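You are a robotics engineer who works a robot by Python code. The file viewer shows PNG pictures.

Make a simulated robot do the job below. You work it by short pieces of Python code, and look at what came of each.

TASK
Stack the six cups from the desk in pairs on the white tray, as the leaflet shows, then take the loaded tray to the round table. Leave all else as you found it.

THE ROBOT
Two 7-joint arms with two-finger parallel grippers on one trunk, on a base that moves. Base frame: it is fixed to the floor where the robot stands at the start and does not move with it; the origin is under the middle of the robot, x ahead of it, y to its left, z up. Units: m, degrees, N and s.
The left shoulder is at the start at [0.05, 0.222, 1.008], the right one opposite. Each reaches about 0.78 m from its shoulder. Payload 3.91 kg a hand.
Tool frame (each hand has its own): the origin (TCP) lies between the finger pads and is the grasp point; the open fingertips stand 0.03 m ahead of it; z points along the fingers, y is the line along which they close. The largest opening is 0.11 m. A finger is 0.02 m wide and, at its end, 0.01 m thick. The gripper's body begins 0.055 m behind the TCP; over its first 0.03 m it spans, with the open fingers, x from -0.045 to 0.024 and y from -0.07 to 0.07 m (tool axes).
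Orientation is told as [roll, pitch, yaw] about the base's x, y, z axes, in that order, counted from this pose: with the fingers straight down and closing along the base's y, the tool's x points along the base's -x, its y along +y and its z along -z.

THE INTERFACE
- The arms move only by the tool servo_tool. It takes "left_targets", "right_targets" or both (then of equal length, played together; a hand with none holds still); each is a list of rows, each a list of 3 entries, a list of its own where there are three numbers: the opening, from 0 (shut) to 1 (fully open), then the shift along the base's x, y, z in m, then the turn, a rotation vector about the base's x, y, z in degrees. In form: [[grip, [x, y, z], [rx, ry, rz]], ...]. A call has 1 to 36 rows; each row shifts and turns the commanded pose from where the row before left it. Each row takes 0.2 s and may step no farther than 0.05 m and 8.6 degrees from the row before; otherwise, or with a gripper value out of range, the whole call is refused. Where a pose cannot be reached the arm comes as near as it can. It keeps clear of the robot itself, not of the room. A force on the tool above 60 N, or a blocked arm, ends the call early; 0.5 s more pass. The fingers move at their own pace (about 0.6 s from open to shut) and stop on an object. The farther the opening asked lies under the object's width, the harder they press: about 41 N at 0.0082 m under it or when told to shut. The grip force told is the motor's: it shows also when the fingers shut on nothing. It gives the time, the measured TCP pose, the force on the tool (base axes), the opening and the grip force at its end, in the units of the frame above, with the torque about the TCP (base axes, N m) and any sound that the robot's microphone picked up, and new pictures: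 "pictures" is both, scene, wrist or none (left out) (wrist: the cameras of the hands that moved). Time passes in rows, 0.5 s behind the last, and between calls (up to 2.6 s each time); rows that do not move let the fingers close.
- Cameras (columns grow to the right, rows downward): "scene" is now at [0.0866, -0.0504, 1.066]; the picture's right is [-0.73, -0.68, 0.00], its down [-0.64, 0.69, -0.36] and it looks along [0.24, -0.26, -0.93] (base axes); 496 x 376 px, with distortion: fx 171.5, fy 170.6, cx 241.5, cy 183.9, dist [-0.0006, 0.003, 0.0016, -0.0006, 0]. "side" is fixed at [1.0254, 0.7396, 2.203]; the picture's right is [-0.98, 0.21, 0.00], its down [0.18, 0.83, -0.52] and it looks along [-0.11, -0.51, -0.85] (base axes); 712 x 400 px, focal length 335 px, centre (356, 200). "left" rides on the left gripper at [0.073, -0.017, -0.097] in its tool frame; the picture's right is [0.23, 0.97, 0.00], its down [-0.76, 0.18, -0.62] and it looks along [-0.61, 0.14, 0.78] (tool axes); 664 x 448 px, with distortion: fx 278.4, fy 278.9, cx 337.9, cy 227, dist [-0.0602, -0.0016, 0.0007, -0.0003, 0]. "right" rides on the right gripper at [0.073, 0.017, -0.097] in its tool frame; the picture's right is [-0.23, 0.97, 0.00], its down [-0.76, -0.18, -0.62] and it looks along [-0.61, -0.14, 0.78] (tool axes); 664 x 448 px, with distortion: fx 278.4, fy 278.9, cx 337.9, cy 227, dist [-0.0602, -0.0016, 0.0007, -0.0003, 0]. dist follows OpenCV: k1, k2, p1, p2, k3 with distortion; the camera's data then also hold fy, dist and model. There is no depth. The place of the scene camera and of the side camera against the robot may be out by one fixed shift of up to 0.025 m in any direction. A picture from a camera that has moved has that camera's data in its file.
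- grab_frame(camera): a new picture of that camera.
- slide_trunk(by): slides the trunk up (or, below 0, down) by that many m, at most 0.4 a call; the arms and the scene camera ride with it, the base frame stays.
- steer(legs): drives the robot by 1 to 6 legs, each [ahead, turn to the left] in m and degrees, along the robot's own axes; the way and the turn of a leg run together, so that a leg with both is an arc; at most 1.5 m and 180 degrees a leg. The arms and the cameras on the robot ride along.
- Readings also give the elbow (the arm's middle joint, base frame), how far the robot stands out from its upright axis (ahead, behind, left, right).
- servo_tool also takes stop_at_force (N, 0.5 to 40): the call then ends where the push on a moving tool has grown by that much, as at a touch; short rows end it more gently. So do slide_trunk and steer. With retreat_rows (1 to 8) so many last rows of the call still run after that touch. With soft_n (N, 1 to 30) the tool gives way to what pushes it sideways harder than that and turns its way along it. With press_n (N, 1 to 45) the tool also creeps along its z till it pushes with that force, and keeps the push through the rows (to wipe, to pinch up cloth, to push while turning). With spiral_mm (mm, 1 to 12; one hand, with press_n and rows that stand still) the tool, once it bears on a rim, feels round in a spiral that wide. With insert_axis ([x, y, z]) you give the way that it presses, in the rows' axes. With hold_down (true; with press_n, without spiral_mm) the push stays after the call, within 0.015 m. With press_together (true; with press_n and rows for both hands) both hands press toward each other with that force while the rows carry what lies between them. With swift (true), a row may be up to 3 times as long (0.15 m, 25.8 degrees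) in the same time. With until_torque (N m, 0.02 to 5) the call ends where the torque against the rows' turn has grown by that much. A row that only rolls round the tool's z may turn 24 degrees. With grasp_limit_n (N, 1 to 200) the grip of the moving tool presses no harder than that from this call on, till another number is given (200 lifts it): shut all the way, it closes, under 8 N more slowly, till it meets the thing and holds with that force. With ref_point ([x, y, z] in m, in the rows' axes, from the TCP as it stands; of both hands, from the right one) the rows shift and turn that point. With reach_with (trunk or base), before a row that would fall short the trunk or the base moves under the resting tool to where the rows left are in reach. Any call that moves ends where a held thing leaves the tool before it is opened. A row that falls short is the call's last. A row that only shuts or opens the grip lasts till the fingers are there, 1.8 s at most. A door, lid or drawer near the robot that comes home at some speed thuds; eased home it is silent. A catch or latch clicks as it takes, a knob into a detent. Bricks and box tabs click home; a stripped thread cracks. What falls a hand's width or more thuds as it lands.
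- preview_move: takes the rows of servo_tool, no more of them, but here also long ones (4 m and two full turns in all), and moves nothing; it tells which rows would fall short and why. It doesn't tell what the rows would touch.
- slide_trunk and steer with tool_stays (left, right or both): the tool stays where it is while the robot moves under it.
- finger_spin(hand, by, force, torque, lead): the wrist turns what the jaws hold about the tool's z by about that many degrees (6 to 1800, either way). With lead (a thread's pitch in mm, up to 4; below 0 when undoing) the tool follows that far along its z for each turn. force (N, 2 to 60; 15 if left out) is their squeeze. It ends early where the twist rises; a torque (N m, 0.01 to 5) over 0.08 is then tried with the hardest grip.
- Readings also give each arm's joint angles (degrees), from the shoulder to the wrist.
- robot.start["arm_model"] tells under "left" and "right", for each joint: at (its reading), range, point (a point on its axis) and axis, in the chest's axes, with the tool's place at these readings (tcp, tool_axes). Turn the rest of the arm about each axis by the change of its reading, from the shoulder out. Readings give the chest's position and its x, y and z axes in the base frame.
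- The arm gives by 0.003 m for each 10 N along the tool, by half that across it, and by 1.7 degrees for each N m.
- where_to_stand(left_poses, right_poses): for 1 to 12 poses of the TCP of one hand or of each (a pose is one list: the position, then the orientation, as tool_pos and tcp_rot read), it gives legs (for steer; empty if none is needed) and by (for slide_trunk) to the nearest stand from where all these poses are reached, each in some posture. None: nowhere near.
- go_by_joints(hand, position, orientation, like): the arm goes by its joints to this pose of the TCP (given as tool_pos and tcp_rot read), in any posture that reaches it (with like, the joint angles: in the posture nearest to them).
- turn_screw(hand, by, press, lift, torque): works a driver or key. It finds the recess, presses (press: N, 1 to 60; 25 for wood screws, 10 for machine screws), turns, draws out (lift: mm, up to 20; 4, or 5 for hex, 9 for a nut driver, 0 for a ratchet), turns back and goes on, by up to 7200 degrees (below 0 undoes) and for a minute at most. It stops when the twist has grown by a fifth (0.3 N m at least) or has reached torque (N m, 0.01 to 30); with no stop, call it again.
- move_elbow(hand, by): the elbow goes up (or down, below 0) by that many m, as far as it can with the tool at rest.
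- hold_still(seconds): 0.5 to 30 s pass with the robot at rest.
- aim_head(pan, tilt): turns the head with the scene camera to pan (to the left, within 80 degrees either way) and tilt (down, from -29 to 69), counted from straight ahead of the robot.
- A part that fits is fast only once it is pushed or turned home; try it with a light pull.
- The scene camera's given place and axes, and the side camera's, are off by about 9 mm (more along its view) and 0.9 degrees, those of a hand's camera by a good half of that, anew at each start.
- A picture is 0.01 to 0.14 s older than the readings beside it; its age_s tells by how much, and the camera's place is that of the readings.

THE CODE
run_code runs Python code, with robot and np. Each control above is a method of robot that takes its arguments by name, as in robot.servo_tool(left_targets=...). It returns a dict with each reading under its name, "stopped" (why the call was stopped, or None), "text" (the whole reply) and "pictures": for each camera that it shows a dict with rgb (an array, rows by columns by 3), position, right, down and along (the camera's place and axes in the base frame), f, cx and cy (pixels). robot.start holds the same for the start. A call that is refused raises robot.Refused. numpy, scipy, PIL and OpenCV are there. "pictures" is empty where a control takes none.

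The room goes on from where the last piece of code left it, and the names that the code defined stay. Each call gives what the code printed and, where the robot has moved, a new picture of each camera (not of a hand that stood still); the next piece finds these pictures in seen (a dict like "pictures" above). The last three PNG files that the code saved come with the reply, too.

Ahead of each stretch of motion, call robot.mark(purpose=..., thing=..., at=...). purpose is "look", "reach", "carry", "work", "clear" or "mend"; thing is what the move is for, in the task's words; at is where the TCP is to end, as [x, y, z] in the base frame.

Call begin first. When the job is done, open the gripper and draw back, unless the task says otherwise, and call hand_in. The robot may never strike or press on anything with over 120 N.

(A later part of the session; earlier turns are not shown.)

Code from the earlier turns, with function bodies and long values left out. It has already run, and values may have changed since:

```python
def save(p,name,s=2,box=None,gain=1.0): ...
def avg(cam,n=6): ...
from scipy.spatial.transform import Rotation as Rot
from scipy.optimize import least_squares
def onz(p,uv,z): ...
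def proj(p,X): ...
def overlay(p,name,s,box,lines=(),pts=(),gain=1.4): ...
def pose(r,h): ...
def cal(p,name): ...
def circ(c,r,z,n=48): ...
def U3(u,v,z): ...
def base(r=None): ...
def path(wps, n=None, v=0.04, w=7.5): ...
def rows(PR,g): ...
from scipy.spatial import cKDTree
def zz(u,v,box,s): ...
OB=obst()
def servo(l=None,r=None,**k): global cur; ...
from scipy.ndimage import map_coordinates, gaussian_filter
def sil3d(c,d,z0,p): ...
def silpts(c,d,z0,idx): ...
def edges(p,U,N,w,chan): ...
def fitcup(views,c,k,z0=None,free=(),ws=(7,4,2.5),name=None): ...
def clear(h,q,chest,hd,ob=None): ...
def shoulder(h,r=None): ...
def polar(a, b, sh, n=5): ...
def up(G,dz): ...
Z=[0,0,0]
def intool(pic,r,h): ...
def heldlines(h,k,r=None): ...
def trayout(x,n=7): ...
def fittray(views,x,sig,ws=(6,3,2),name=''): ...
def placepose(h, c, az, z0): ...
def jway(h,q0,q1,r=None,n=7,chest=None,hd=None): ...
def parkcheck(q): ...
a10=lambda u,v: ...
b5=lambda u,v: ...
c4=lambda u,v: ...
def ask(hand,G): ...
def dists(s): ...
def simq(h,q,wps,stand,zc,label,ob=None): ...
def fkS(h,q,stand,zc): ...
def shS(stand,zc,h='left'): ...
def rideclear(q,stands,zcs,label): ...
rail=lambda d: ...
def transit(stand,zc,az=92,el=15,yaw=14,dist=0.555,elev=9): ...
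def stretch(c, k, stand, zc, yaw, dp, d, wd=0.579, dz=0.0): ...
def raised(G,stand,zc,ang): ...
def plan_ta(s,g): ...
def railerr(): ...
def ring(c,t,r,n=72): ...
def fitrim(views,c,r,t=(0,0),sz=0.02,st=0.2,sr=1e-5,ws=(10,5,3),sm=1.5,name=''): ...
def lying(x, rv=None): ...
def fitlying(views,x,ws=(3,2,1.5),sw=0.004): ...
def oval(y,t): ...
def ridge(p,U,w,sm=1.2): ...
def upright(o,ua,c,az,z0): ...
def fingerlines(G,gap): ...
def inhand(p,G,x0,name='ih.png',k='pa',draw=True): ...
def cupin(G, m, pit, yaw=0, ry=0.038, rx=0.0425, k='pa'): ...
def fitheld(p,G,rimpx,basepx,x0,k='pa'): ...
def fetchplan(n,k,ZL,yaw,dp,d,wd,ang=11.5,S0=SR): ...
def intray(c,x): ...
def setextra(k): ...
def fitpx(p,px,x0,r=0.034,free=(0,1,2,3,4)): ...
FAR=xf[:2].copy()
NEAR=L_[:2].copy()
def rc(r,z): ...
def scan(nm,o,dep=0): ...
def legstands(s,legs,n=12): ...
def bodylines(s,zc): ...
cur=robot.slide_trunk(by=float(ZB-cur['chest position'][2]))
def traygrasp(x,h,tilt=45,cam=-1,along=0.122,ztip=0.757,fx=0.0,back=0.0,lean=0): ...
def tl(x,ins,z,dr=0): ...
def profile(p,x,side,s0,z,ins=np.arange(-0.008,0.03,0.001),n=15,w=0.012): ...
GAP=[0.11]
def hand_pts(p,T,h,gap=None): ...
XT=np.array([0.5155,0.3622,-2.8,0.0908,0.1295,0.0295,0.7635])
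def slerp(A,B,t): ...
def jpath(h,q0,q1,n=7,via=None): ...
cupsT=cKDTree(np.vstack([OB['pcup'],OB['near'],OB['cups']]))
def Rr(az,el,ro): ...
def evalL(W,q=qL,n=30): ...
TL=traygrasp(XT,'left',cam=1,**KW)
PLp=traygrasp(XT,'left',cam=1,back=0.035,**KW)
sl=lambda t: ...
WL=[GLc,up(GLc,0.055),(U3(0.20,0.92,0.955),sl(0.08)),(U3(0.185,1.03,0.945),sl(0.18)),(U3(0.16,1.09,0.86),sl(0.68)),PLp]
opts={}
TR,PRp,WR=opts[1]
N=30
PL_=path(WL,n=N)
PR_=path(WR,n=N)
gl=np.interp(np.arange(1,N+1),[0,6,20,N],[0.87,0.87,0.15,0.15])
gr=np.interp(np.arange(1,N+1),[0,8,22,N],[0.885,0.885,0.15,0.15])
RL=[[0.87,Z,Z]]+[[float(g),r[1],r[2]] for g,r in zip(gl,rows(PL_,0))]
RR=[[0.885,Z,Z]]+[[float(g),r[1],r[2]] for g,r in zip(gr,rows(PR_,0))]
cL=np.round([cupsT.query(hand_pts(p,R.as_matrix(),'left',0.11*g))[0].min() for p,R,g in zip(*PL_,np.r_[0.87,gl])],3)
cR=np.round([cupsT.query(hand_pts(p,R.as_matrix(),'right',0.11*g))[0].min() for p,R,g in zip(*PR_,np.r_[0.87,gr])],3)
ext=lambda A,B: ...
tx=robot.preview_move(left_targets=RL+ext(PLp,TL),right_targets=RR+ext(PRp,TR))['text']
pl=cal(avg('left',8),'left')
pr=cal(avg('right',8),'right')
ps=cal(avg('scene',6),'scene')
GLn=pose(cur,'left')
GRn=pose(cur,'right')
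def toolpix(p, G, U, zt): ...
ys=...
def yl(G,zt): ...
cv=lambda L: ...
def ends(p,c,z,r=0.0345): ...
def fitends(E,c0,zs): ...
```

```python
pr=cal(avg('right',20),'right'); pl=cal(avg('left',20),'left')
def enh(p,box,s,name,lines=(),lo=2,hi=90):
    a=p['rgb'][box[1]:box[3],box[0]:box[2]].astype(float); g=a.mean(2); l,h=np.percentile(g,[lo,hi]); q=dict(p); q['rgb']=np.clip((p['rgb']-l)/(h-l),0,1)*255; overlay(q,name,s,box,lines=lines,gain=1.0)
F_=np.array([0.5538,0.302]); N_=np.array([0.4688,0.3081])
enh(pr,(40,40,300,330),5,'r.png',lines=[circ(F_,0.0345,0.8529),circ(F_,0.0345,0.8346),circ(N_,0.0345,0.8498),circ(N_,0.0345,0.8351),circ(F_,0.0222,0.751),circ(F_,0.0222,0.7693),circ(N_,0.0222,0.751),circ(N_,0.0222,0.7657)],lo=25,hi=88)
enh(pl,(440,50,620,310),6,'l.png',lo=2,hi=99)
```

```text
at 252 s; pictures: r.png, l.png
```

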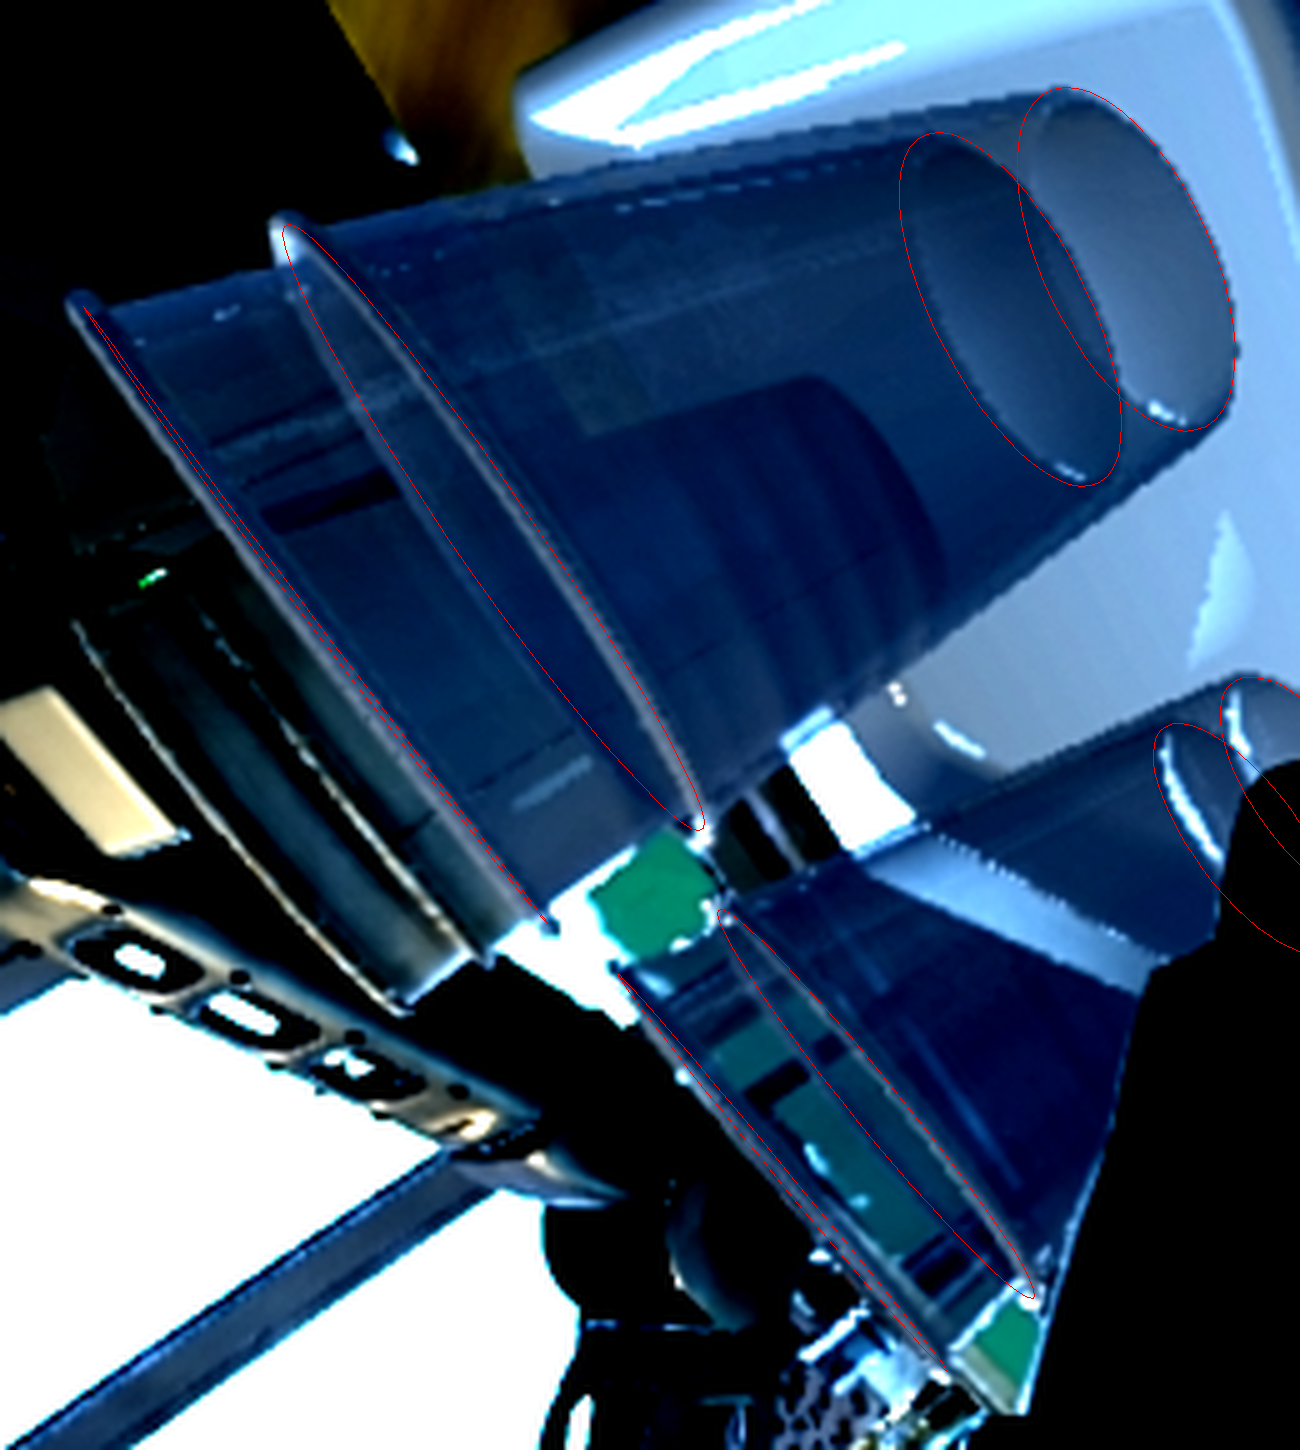

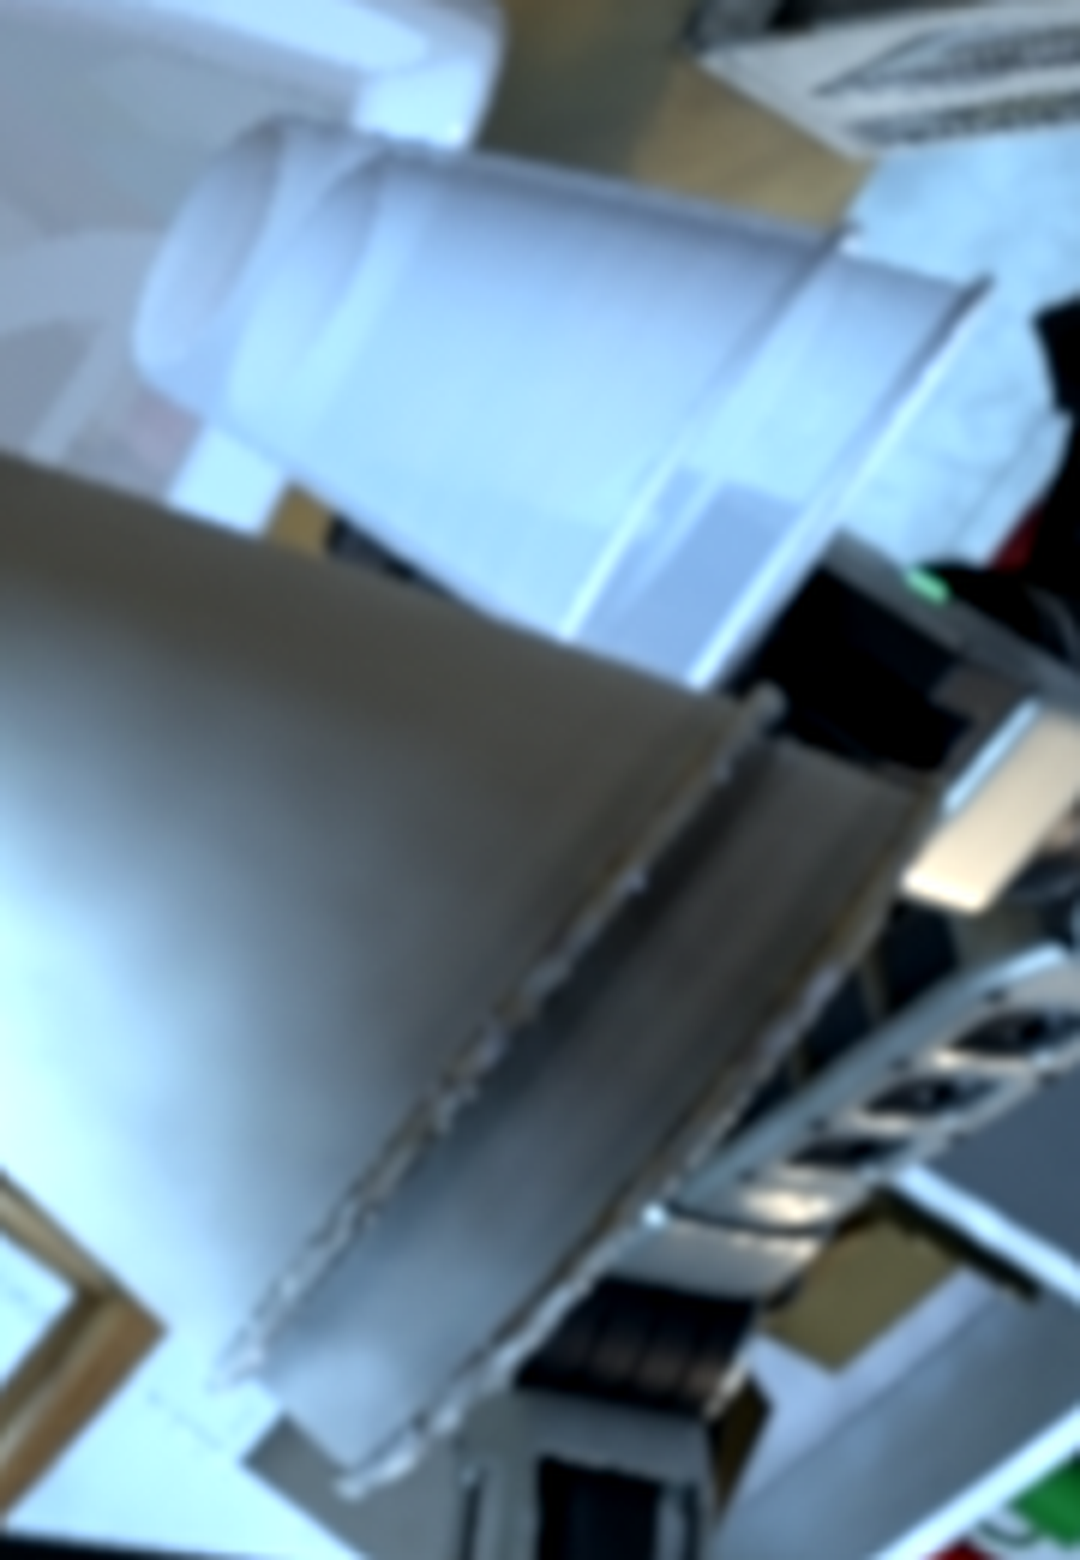

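```python
def vertical(c,ztip):
    a=np.radians(XT[2]); f=np.array([np.cos(a),np.sin(a),0]); z=np.array([0,0,-1.]); T=np.c_[f,np.cross(z,f),z]; return np.r_[c[:2],ztip+0.03],T
OB['cups']=np.vstack([circ(FAR,0.0357,0.854,24),circ(FAR,0.031,0.81,24)]); cupsT=cKDTree(np.vstack([OB['pcup'],OB['near'],OB['cups']]))
qR=np.array(cur['right_joint angles']); ZC=cur['chest position'][2]; S=base()
FARc=np.array([0.556,0.2945]); GV=vertical(FARc,0.866)
mid=(U3(0.13,0.745,0.885),slerp(GRn[1],GV[1],0.45)); WV=[GRn,mid,(GV[0]+[-0.004,-0.02,0.017],slerp(GRn[1],GV[1],0.92)),GV]; PV=path(WV,v=0.03)
g=np.linspace(0.16,0.53,len(PV[0])); GAP[0]=0.058; q=simq('right',qR,WV,S,ZC,'over'); simq('right',q,[GV,up(GV,-0.02)],S,ZC,'press')
print(np.round([cupsT.query(hand_pts(p,R.as_matrix(),'right',0.11*gg))[0].min() for p,R,gg in zip(*PV,g)],3))
print(robot.preview_move(right_targets=rows(PV,(0.16,0.53))+[[0.53,[0,0,-0.02],Z]])['text'][:300])
```

```text
over             8 [  82.    7.  -74.   60.   75.  -99. -130.] sw 73 err 0.000 lim 16 step 9 {'leaflet': 0.078, 'bottle': 0.448, 'cups': 0.013, 'pcup': 0.053, 'near': 0.024, 'bin': 0.604, 'red': 0.621, 'cab': 0.765, 'desk': 0.007}
press            3 [  80.    7.  -75.   60.   74.  -97. -130.] sw 73 err 0.000 lim 16 step 1 {'leaflet': 0.228, 'bottle': 0.465, 'cups': 0.005, 'pcup': 0.05, 'near': 0.042, 'bin': 0.604, 'red': 0.621, 'cab': 0.903, 'desk': 0.096}
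[0.04  0.037 0.039 0.026 0.025 0.025 0.03  0.029 0.02  0.013]
every row is in reach
at 252 s; pictures: scene, side
```

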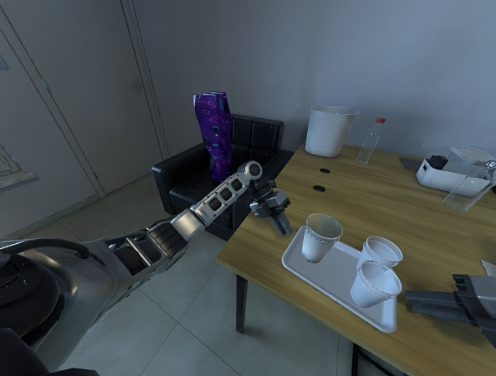

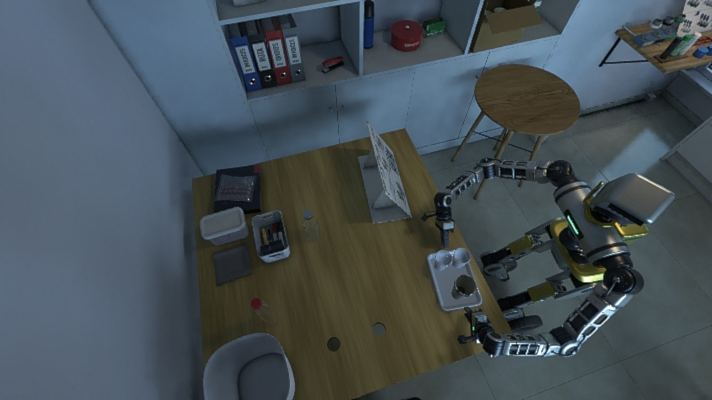

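```python
GRpre=GRn
R_=rows(PV,0.0); gg=np.interp(np.arange(1,len(R_)+1),[0,2,len(R_)-2,len(R_)],[0.15,0.15,0.525,0.525]); R_=[[float(a),r[1],r[2]] for a,r in zip(gg,R_)]
robot.mark(purpose="work",thing="last plastic cup (press it home)",at=[float(x) for x in GV[0]-[0,0,0.016]])
servo(r=R_)
G=pose(cur,'right'); print('miss',GV[0]-G[0],np.degrees(Rot.from_matrix(GV[1]@G[1].T).as_rotvec()))
pr=cal(avg('right',8),'right'); pl=cal(avg('left',10),'left')
overlay(pr,'o.png',4,(180,90,480,330),lines=[circ(FARc,0.0345,0.853)]+fingerlines(G,cur['right_finger_gap']),gain=1.5)
overlay(pl,'o2.png',6,(480,60,664,260),lines=[circ(FARc,0.0345,0.853),circ(FARc,0.0345,0.8346)]+fingerlines(G,cur['right_finger_gap']),gain=1.2)
```

```text
t 254.8 stopped None base(desk) [-0.3657  0.9449 -8.343 ] chest z 1.0852 out [0.642, 0.293, 0.421, 0.31]
  right xyz [0.5549 0.2929 0.8985] uv [0.1654 0.8316] az,el [-5.4 90. ] ytilt 0.0 gap 0.0576 grip 0.0 F [0.5, 0.5, 0.6]
     q [81.2, 6.9, -72.7, 60.1, 74.2, -99.5, -129.7] elbow uvz [-0.0592  0.659   1.0429]
  ** right joints allow a turn about the tool's z of [310.0, -40.0]
  ** stops so far 2
miss [ 0.0011  0.0016 -0.0025] [ 0.   0.  -0.1]
at 255 s; pictures: scene, right, side, o.png, o2.png
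```

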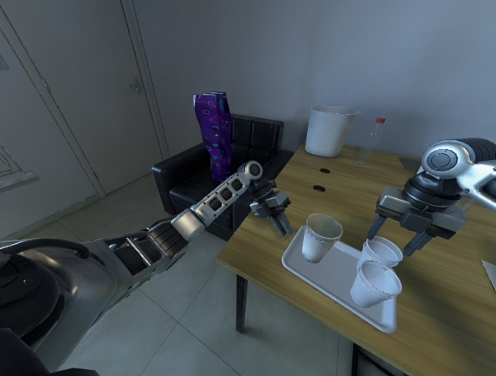

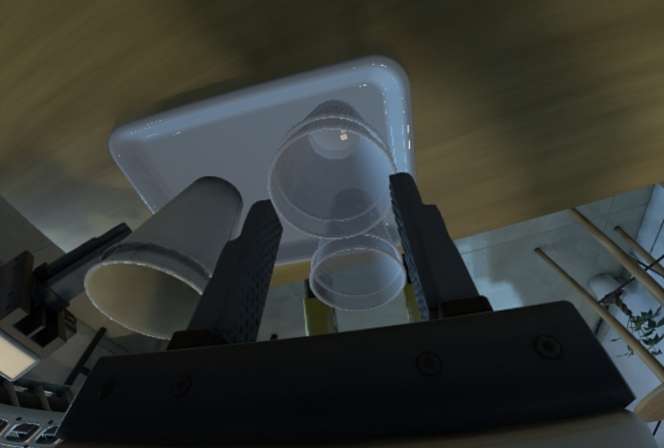

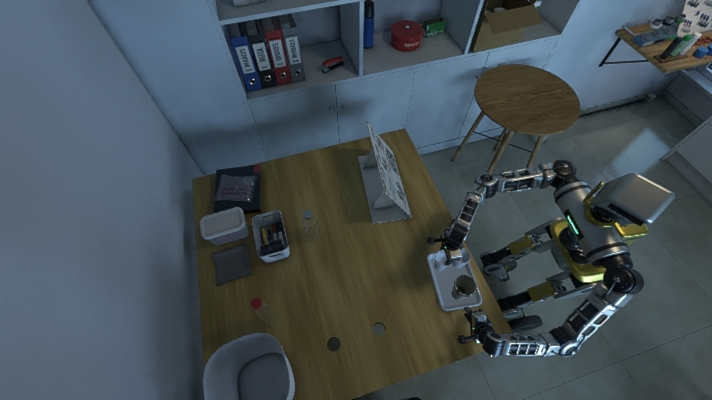

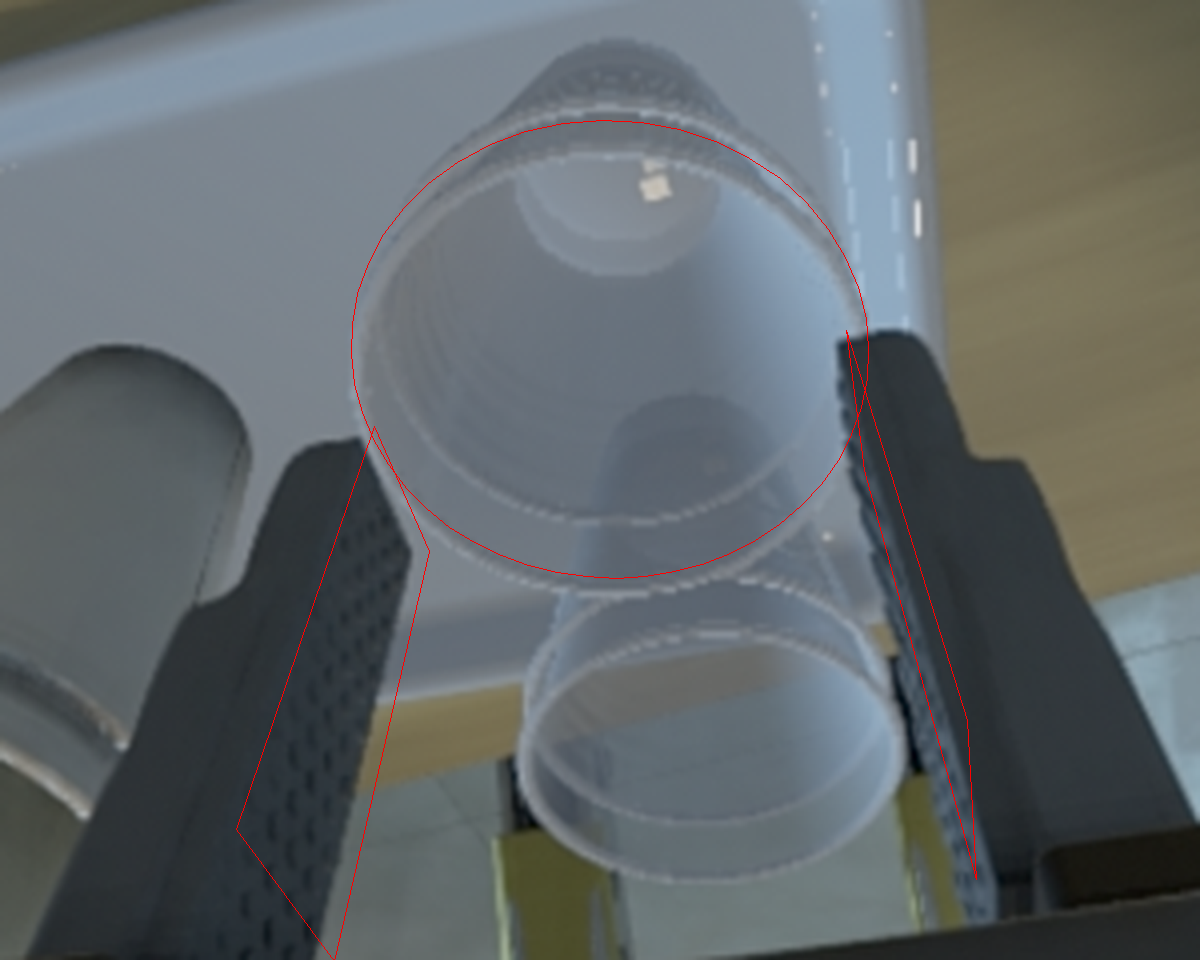

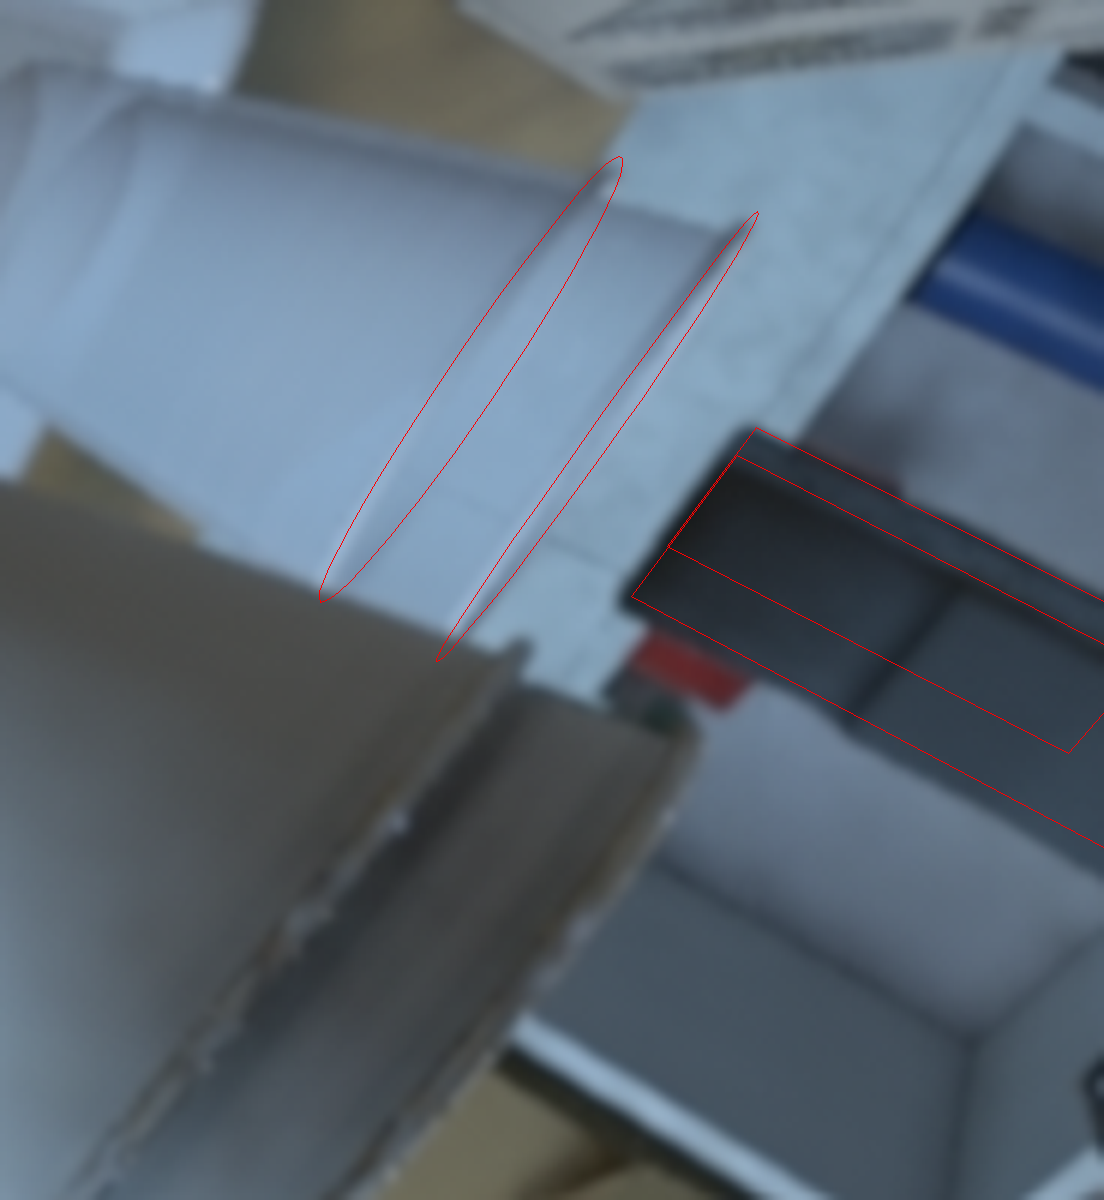

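```python
g=0.525
servo(r=[[g,[-0.0008,0,-0.005],Z]]*2+[[g,[0,0,-0.0012],Z]]*9,stop_at_force=3.0)
G=pose(cur,'right'); print('tips z',G[0][2]-0.03)
pl=cal(avg('left',10),'left')
overlay(pl,'o2.png',6,(480,60,664,260),lines=[circ(FARc,0.0345,0.853),circ(FARc,0.0345,0.8346)],gain=1.2)
pr=cal(avg('right',6),'right'); save(pr,'r.png',4,box=(180,90,480,330),gain=1.5)
```

```text
t 256.5 stopped stopped in row 6 (right hand): the force on the tool changed by as much as was asked; the commanded pose now lies on the row's line, as far along as the tool got base(desk) [-0.3657  0.9449 -8.343 ] chest z 1.0851 out [0.64, 0.293, 0.421, 0.312]
  right xyz [0.554  0.2929 0.8866] uv [0.1645 0.8317] az,el [-5.4 90. ] ytilt 0.0 gap 0.0577 grip 0.1 F [-0.4, -0.4, 0.8]
     q [79.8, 7.3, -73.1, 60.9, 73.5, -98.4, -129.5] elbow uvz [-0.0589  0.6536  1.0389]
  ** right joints allow a turn about the tool's z of [310.0, -40.0]
  ** stops so far 2
  ** stopped in row 6 (right hand) the force on the tool changed by as much as was asked; the commanded pose now lies on the row's line, as far along as the tool got
tips z 0.8566
at 257 s; pictures: scene, right, side, o2.png, r.png
```

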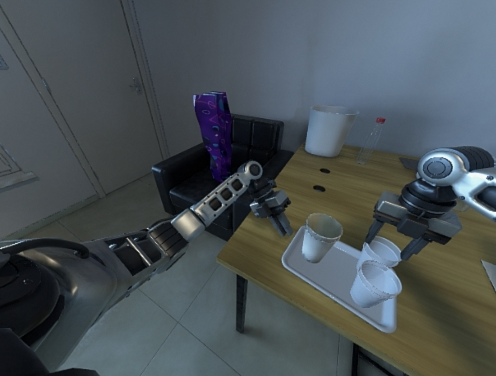

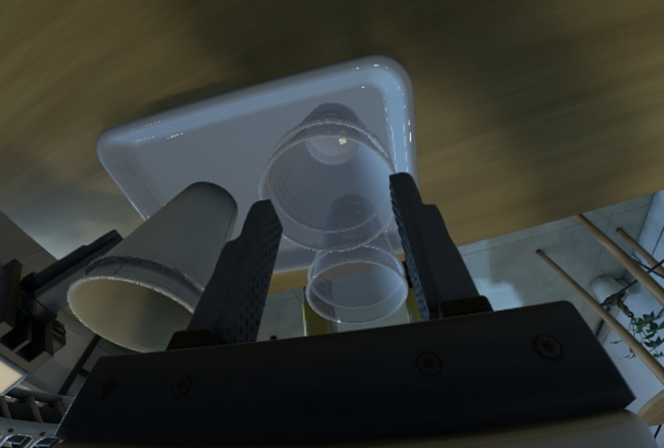

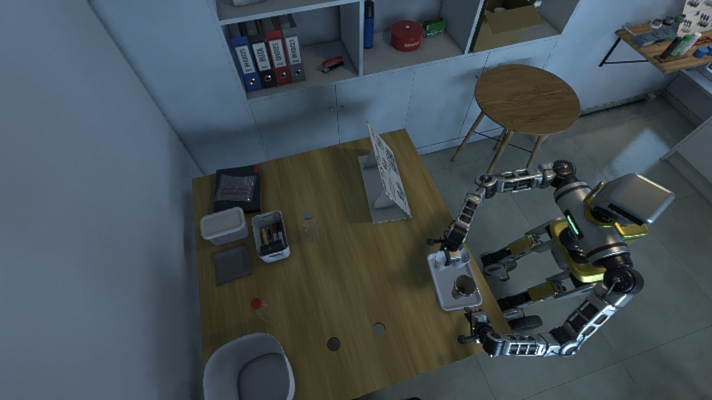

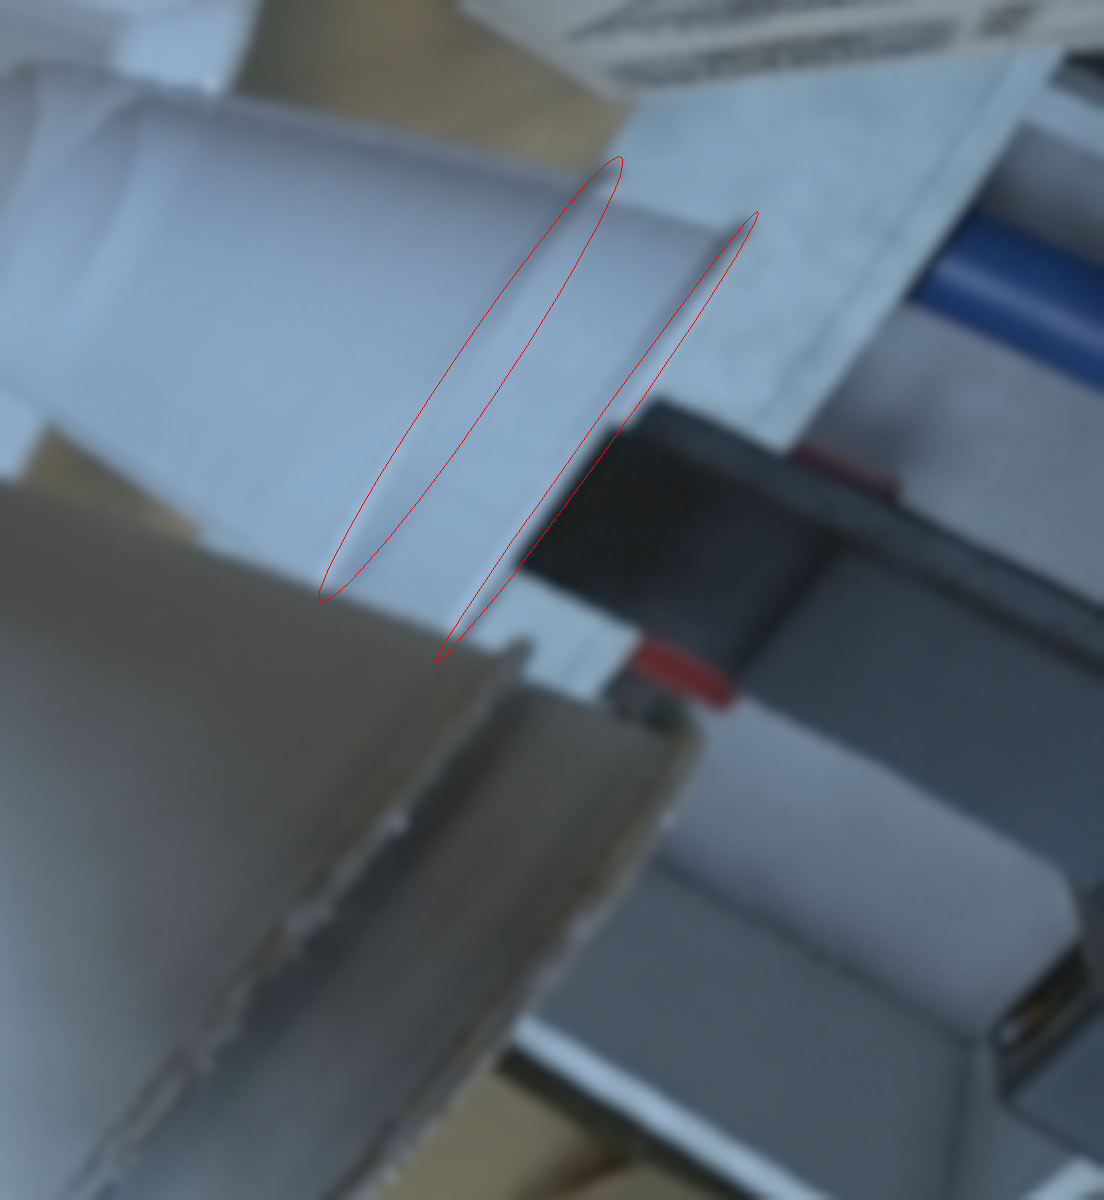

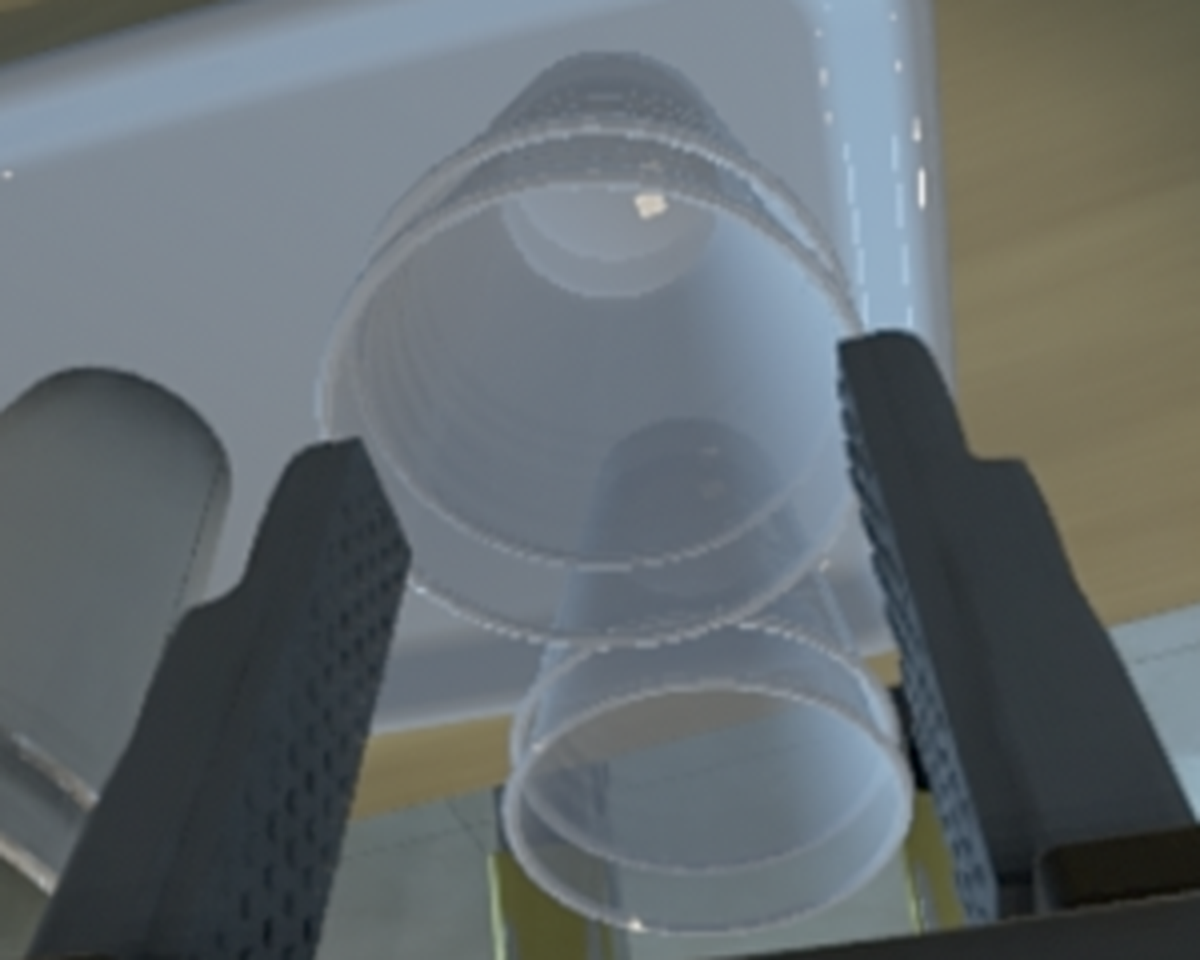

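```python
GR2=(GRpre[0]+0.012*GRpre[1][:,2],PRp[1]); GLn=pose(cur,'left')
WV=[G,(G[0]+[-0.002,-0.008,0.022],slerp(G[1],GR2[1],0.04)),(U3(0.13,0.745,0.885),slerp(G[1],GR2[1],0.55)),(GRpre[0]+[0,-0.004,0.006],GR2[1]),GR2]; PV=path(WV,v=0.028)
n=len(PV[0])-1; gg=np.interp(np.arange(1,n+1),[0,2,n-5,n],[0.525,0.525,0.13,0.13]); RR=[[float(a),r[1],r[2]] for a,r in zip(gg,rows(PV,0))]
print(np.round([cupsT.query(hand_pts(p,R.as_matrix(),'right',0.11*x))[0].min() for p,R,x in zip(*PV,np.r_[0.525,gg])],3))
RL=[[0.15,Z,Z]]*(n-4)+[[0.13,(0.003*GLn[1][:,2]).tolist(),Z]]*4
robot.mark(purpose="reach",thing="white tray",at=[float(x) for x in TR[0]])
servo(l=RL,r=RR)
pl=cal(avg('left',8),'left'); pr=cal(avg('right',8),'right'); GLn=pose(cur,'left'); GRn=pose(cur,'right')
def wallprof(nm,p,G):
    a=np.radians(XT[2]); l=np.array([-np.sin(a),np.cos(a),0])*(1 if nm=='left' else -1); lip=np.r_[XT[:2],XT[6]]+l*0.1285; t=G[1].T@(lip-G[0]); print(nm,'model lip in tool',t,'tip z %.4f'%(G[0]+0.03*G[1][:,2])[2])
    img=p['rgb'].astype(float); ys=np.arange(-0.010,0.0101,0.001)
    for x0 in (0.025,0.04):
        prof=[]
        for y in ys:
            X=G[0]+np.c_[np.linspace(x0-0.006,x0+0.006,13),np.full(13,y),np.full(13,t[2])]@G[1].T; U=proj(p,X); prof.append(map_coordinates(img[...,2],[U[:,1],U[:,0]],order=1).mean())
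        print('  x',x0,dict(zip(np.round(ys*1000).astype(int).tolist(),np.round(prof).astype(int).tolist())))
    return t[2]
zl=wallprof('left',pl,GLn); zr=wallprof('right',pr,GRn)
overlay(pl,'o.png',6,(270,70,430,240),lines=yl(GLn,zl)+fingerlines(GLn,cur['left_finger_gap']),gain=1.2)
overlay(pr,'o2.png',6,(240,70,400,240),lines=yl(GRn,zr)+fingerlines(GRn,cur['right_finger_gap']),gain=1.5)
save(pr,'r.png',2,gain=1.4)
```

```text
[0.004 0.013 0.024 0.024 0.021 0.03  0.034 0.045 0.043 0.041 0.039]
t 259.5 stopped None base(desk) [-0.3657  0.9449 -8.343 ] chest z 1.0841 out [0.598, 0.293, 0.416, 0.463]
  left xyz [0.5226 0.5186 0.7973] uv [0.1547 1.0593] az,el [-98.7  46.7] ytilt 43.3 gap 0.0145 grip 0.1 F [-0.8, -0.8, -0.9]
     q [33.9, 26.8, -15.2, 78.0, 74.9, -96.4, -162.9] elbow uvz [-0.0981  1.2579  0.8742]
  right xyz [0.5058 0.2068 0.7948] uv [0.1084 0.7505] az,el [82.2 46.8] ytilt -43.2 gap 0.0207 grip 0.1 F [0.3, 0.0, 0.0]
     q [48.8, 37.0, -52.9, 80.5, 95.2, -71.4, -153.8] elbow uvz [-0.1809  0.5219  0.9284]
  ** left joints allow a turn about the tool's z of [10.0, -340.0]
  ** right joints allow a turn about the tool's z of [330.0, -10.0]
  ** stops so far 2
left model lip in tool [ 0.0008 -0.0028  0.0438] tip z 0.7755
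  x 0.025 {-10: 49, -9: 48, -8: 48, -7: 48, -6: 47, -5: 47, -4: 50, -3: 97, -2: 180, -1: 211, 0: 206, 1: 184, 2: 165, 3: 138, 4: 113, 5: 107, 6: 111, 7: 111, 8: 111, 9: 111, 10: 103}
  x 0.04 {-10: 44, -9: 44, -8: 44, -7: 43, -6: 43, -5: 42, -4: 45, -3: 87, -2: 174, -1: 199, 0: 195, 1: 182, 2: 162, 3: 138, 4: 114, 5: 109, 6: 114, 7: 115, 8: 115, 9: 115, 10: 115}
right model lip in tool [0.0023 0.0016 0.0414] tip z 0.7729
  x 0.025 {-10: 122, -9: 117, -8: 117, -7: 116, -6: 143, -5: 125, -4: 97, -3: 116, -2: 97, -1: 89, 0: 86, 1: 77, 2: 74, 3: 71, 4: 69, 5: 67, 6: 65, 7: 63, 8: 61, 9: 59, 10: 58}
  x 0.04 {-10: 115, -9: 115, -8: 116, -7: 117, -6: 125, -5: 114, -4: 97, -3: 96, -2: 95, -1: 88, 0: 86, 1: 75, 2: 59, 3: 56, 4: 56, 5: 55, 6: 54, 7: 54, 8: 53, 9: 53, 10: 53}
at 260 s; pictures: scene, right, left, side, o.png, o2.png, r.png
```

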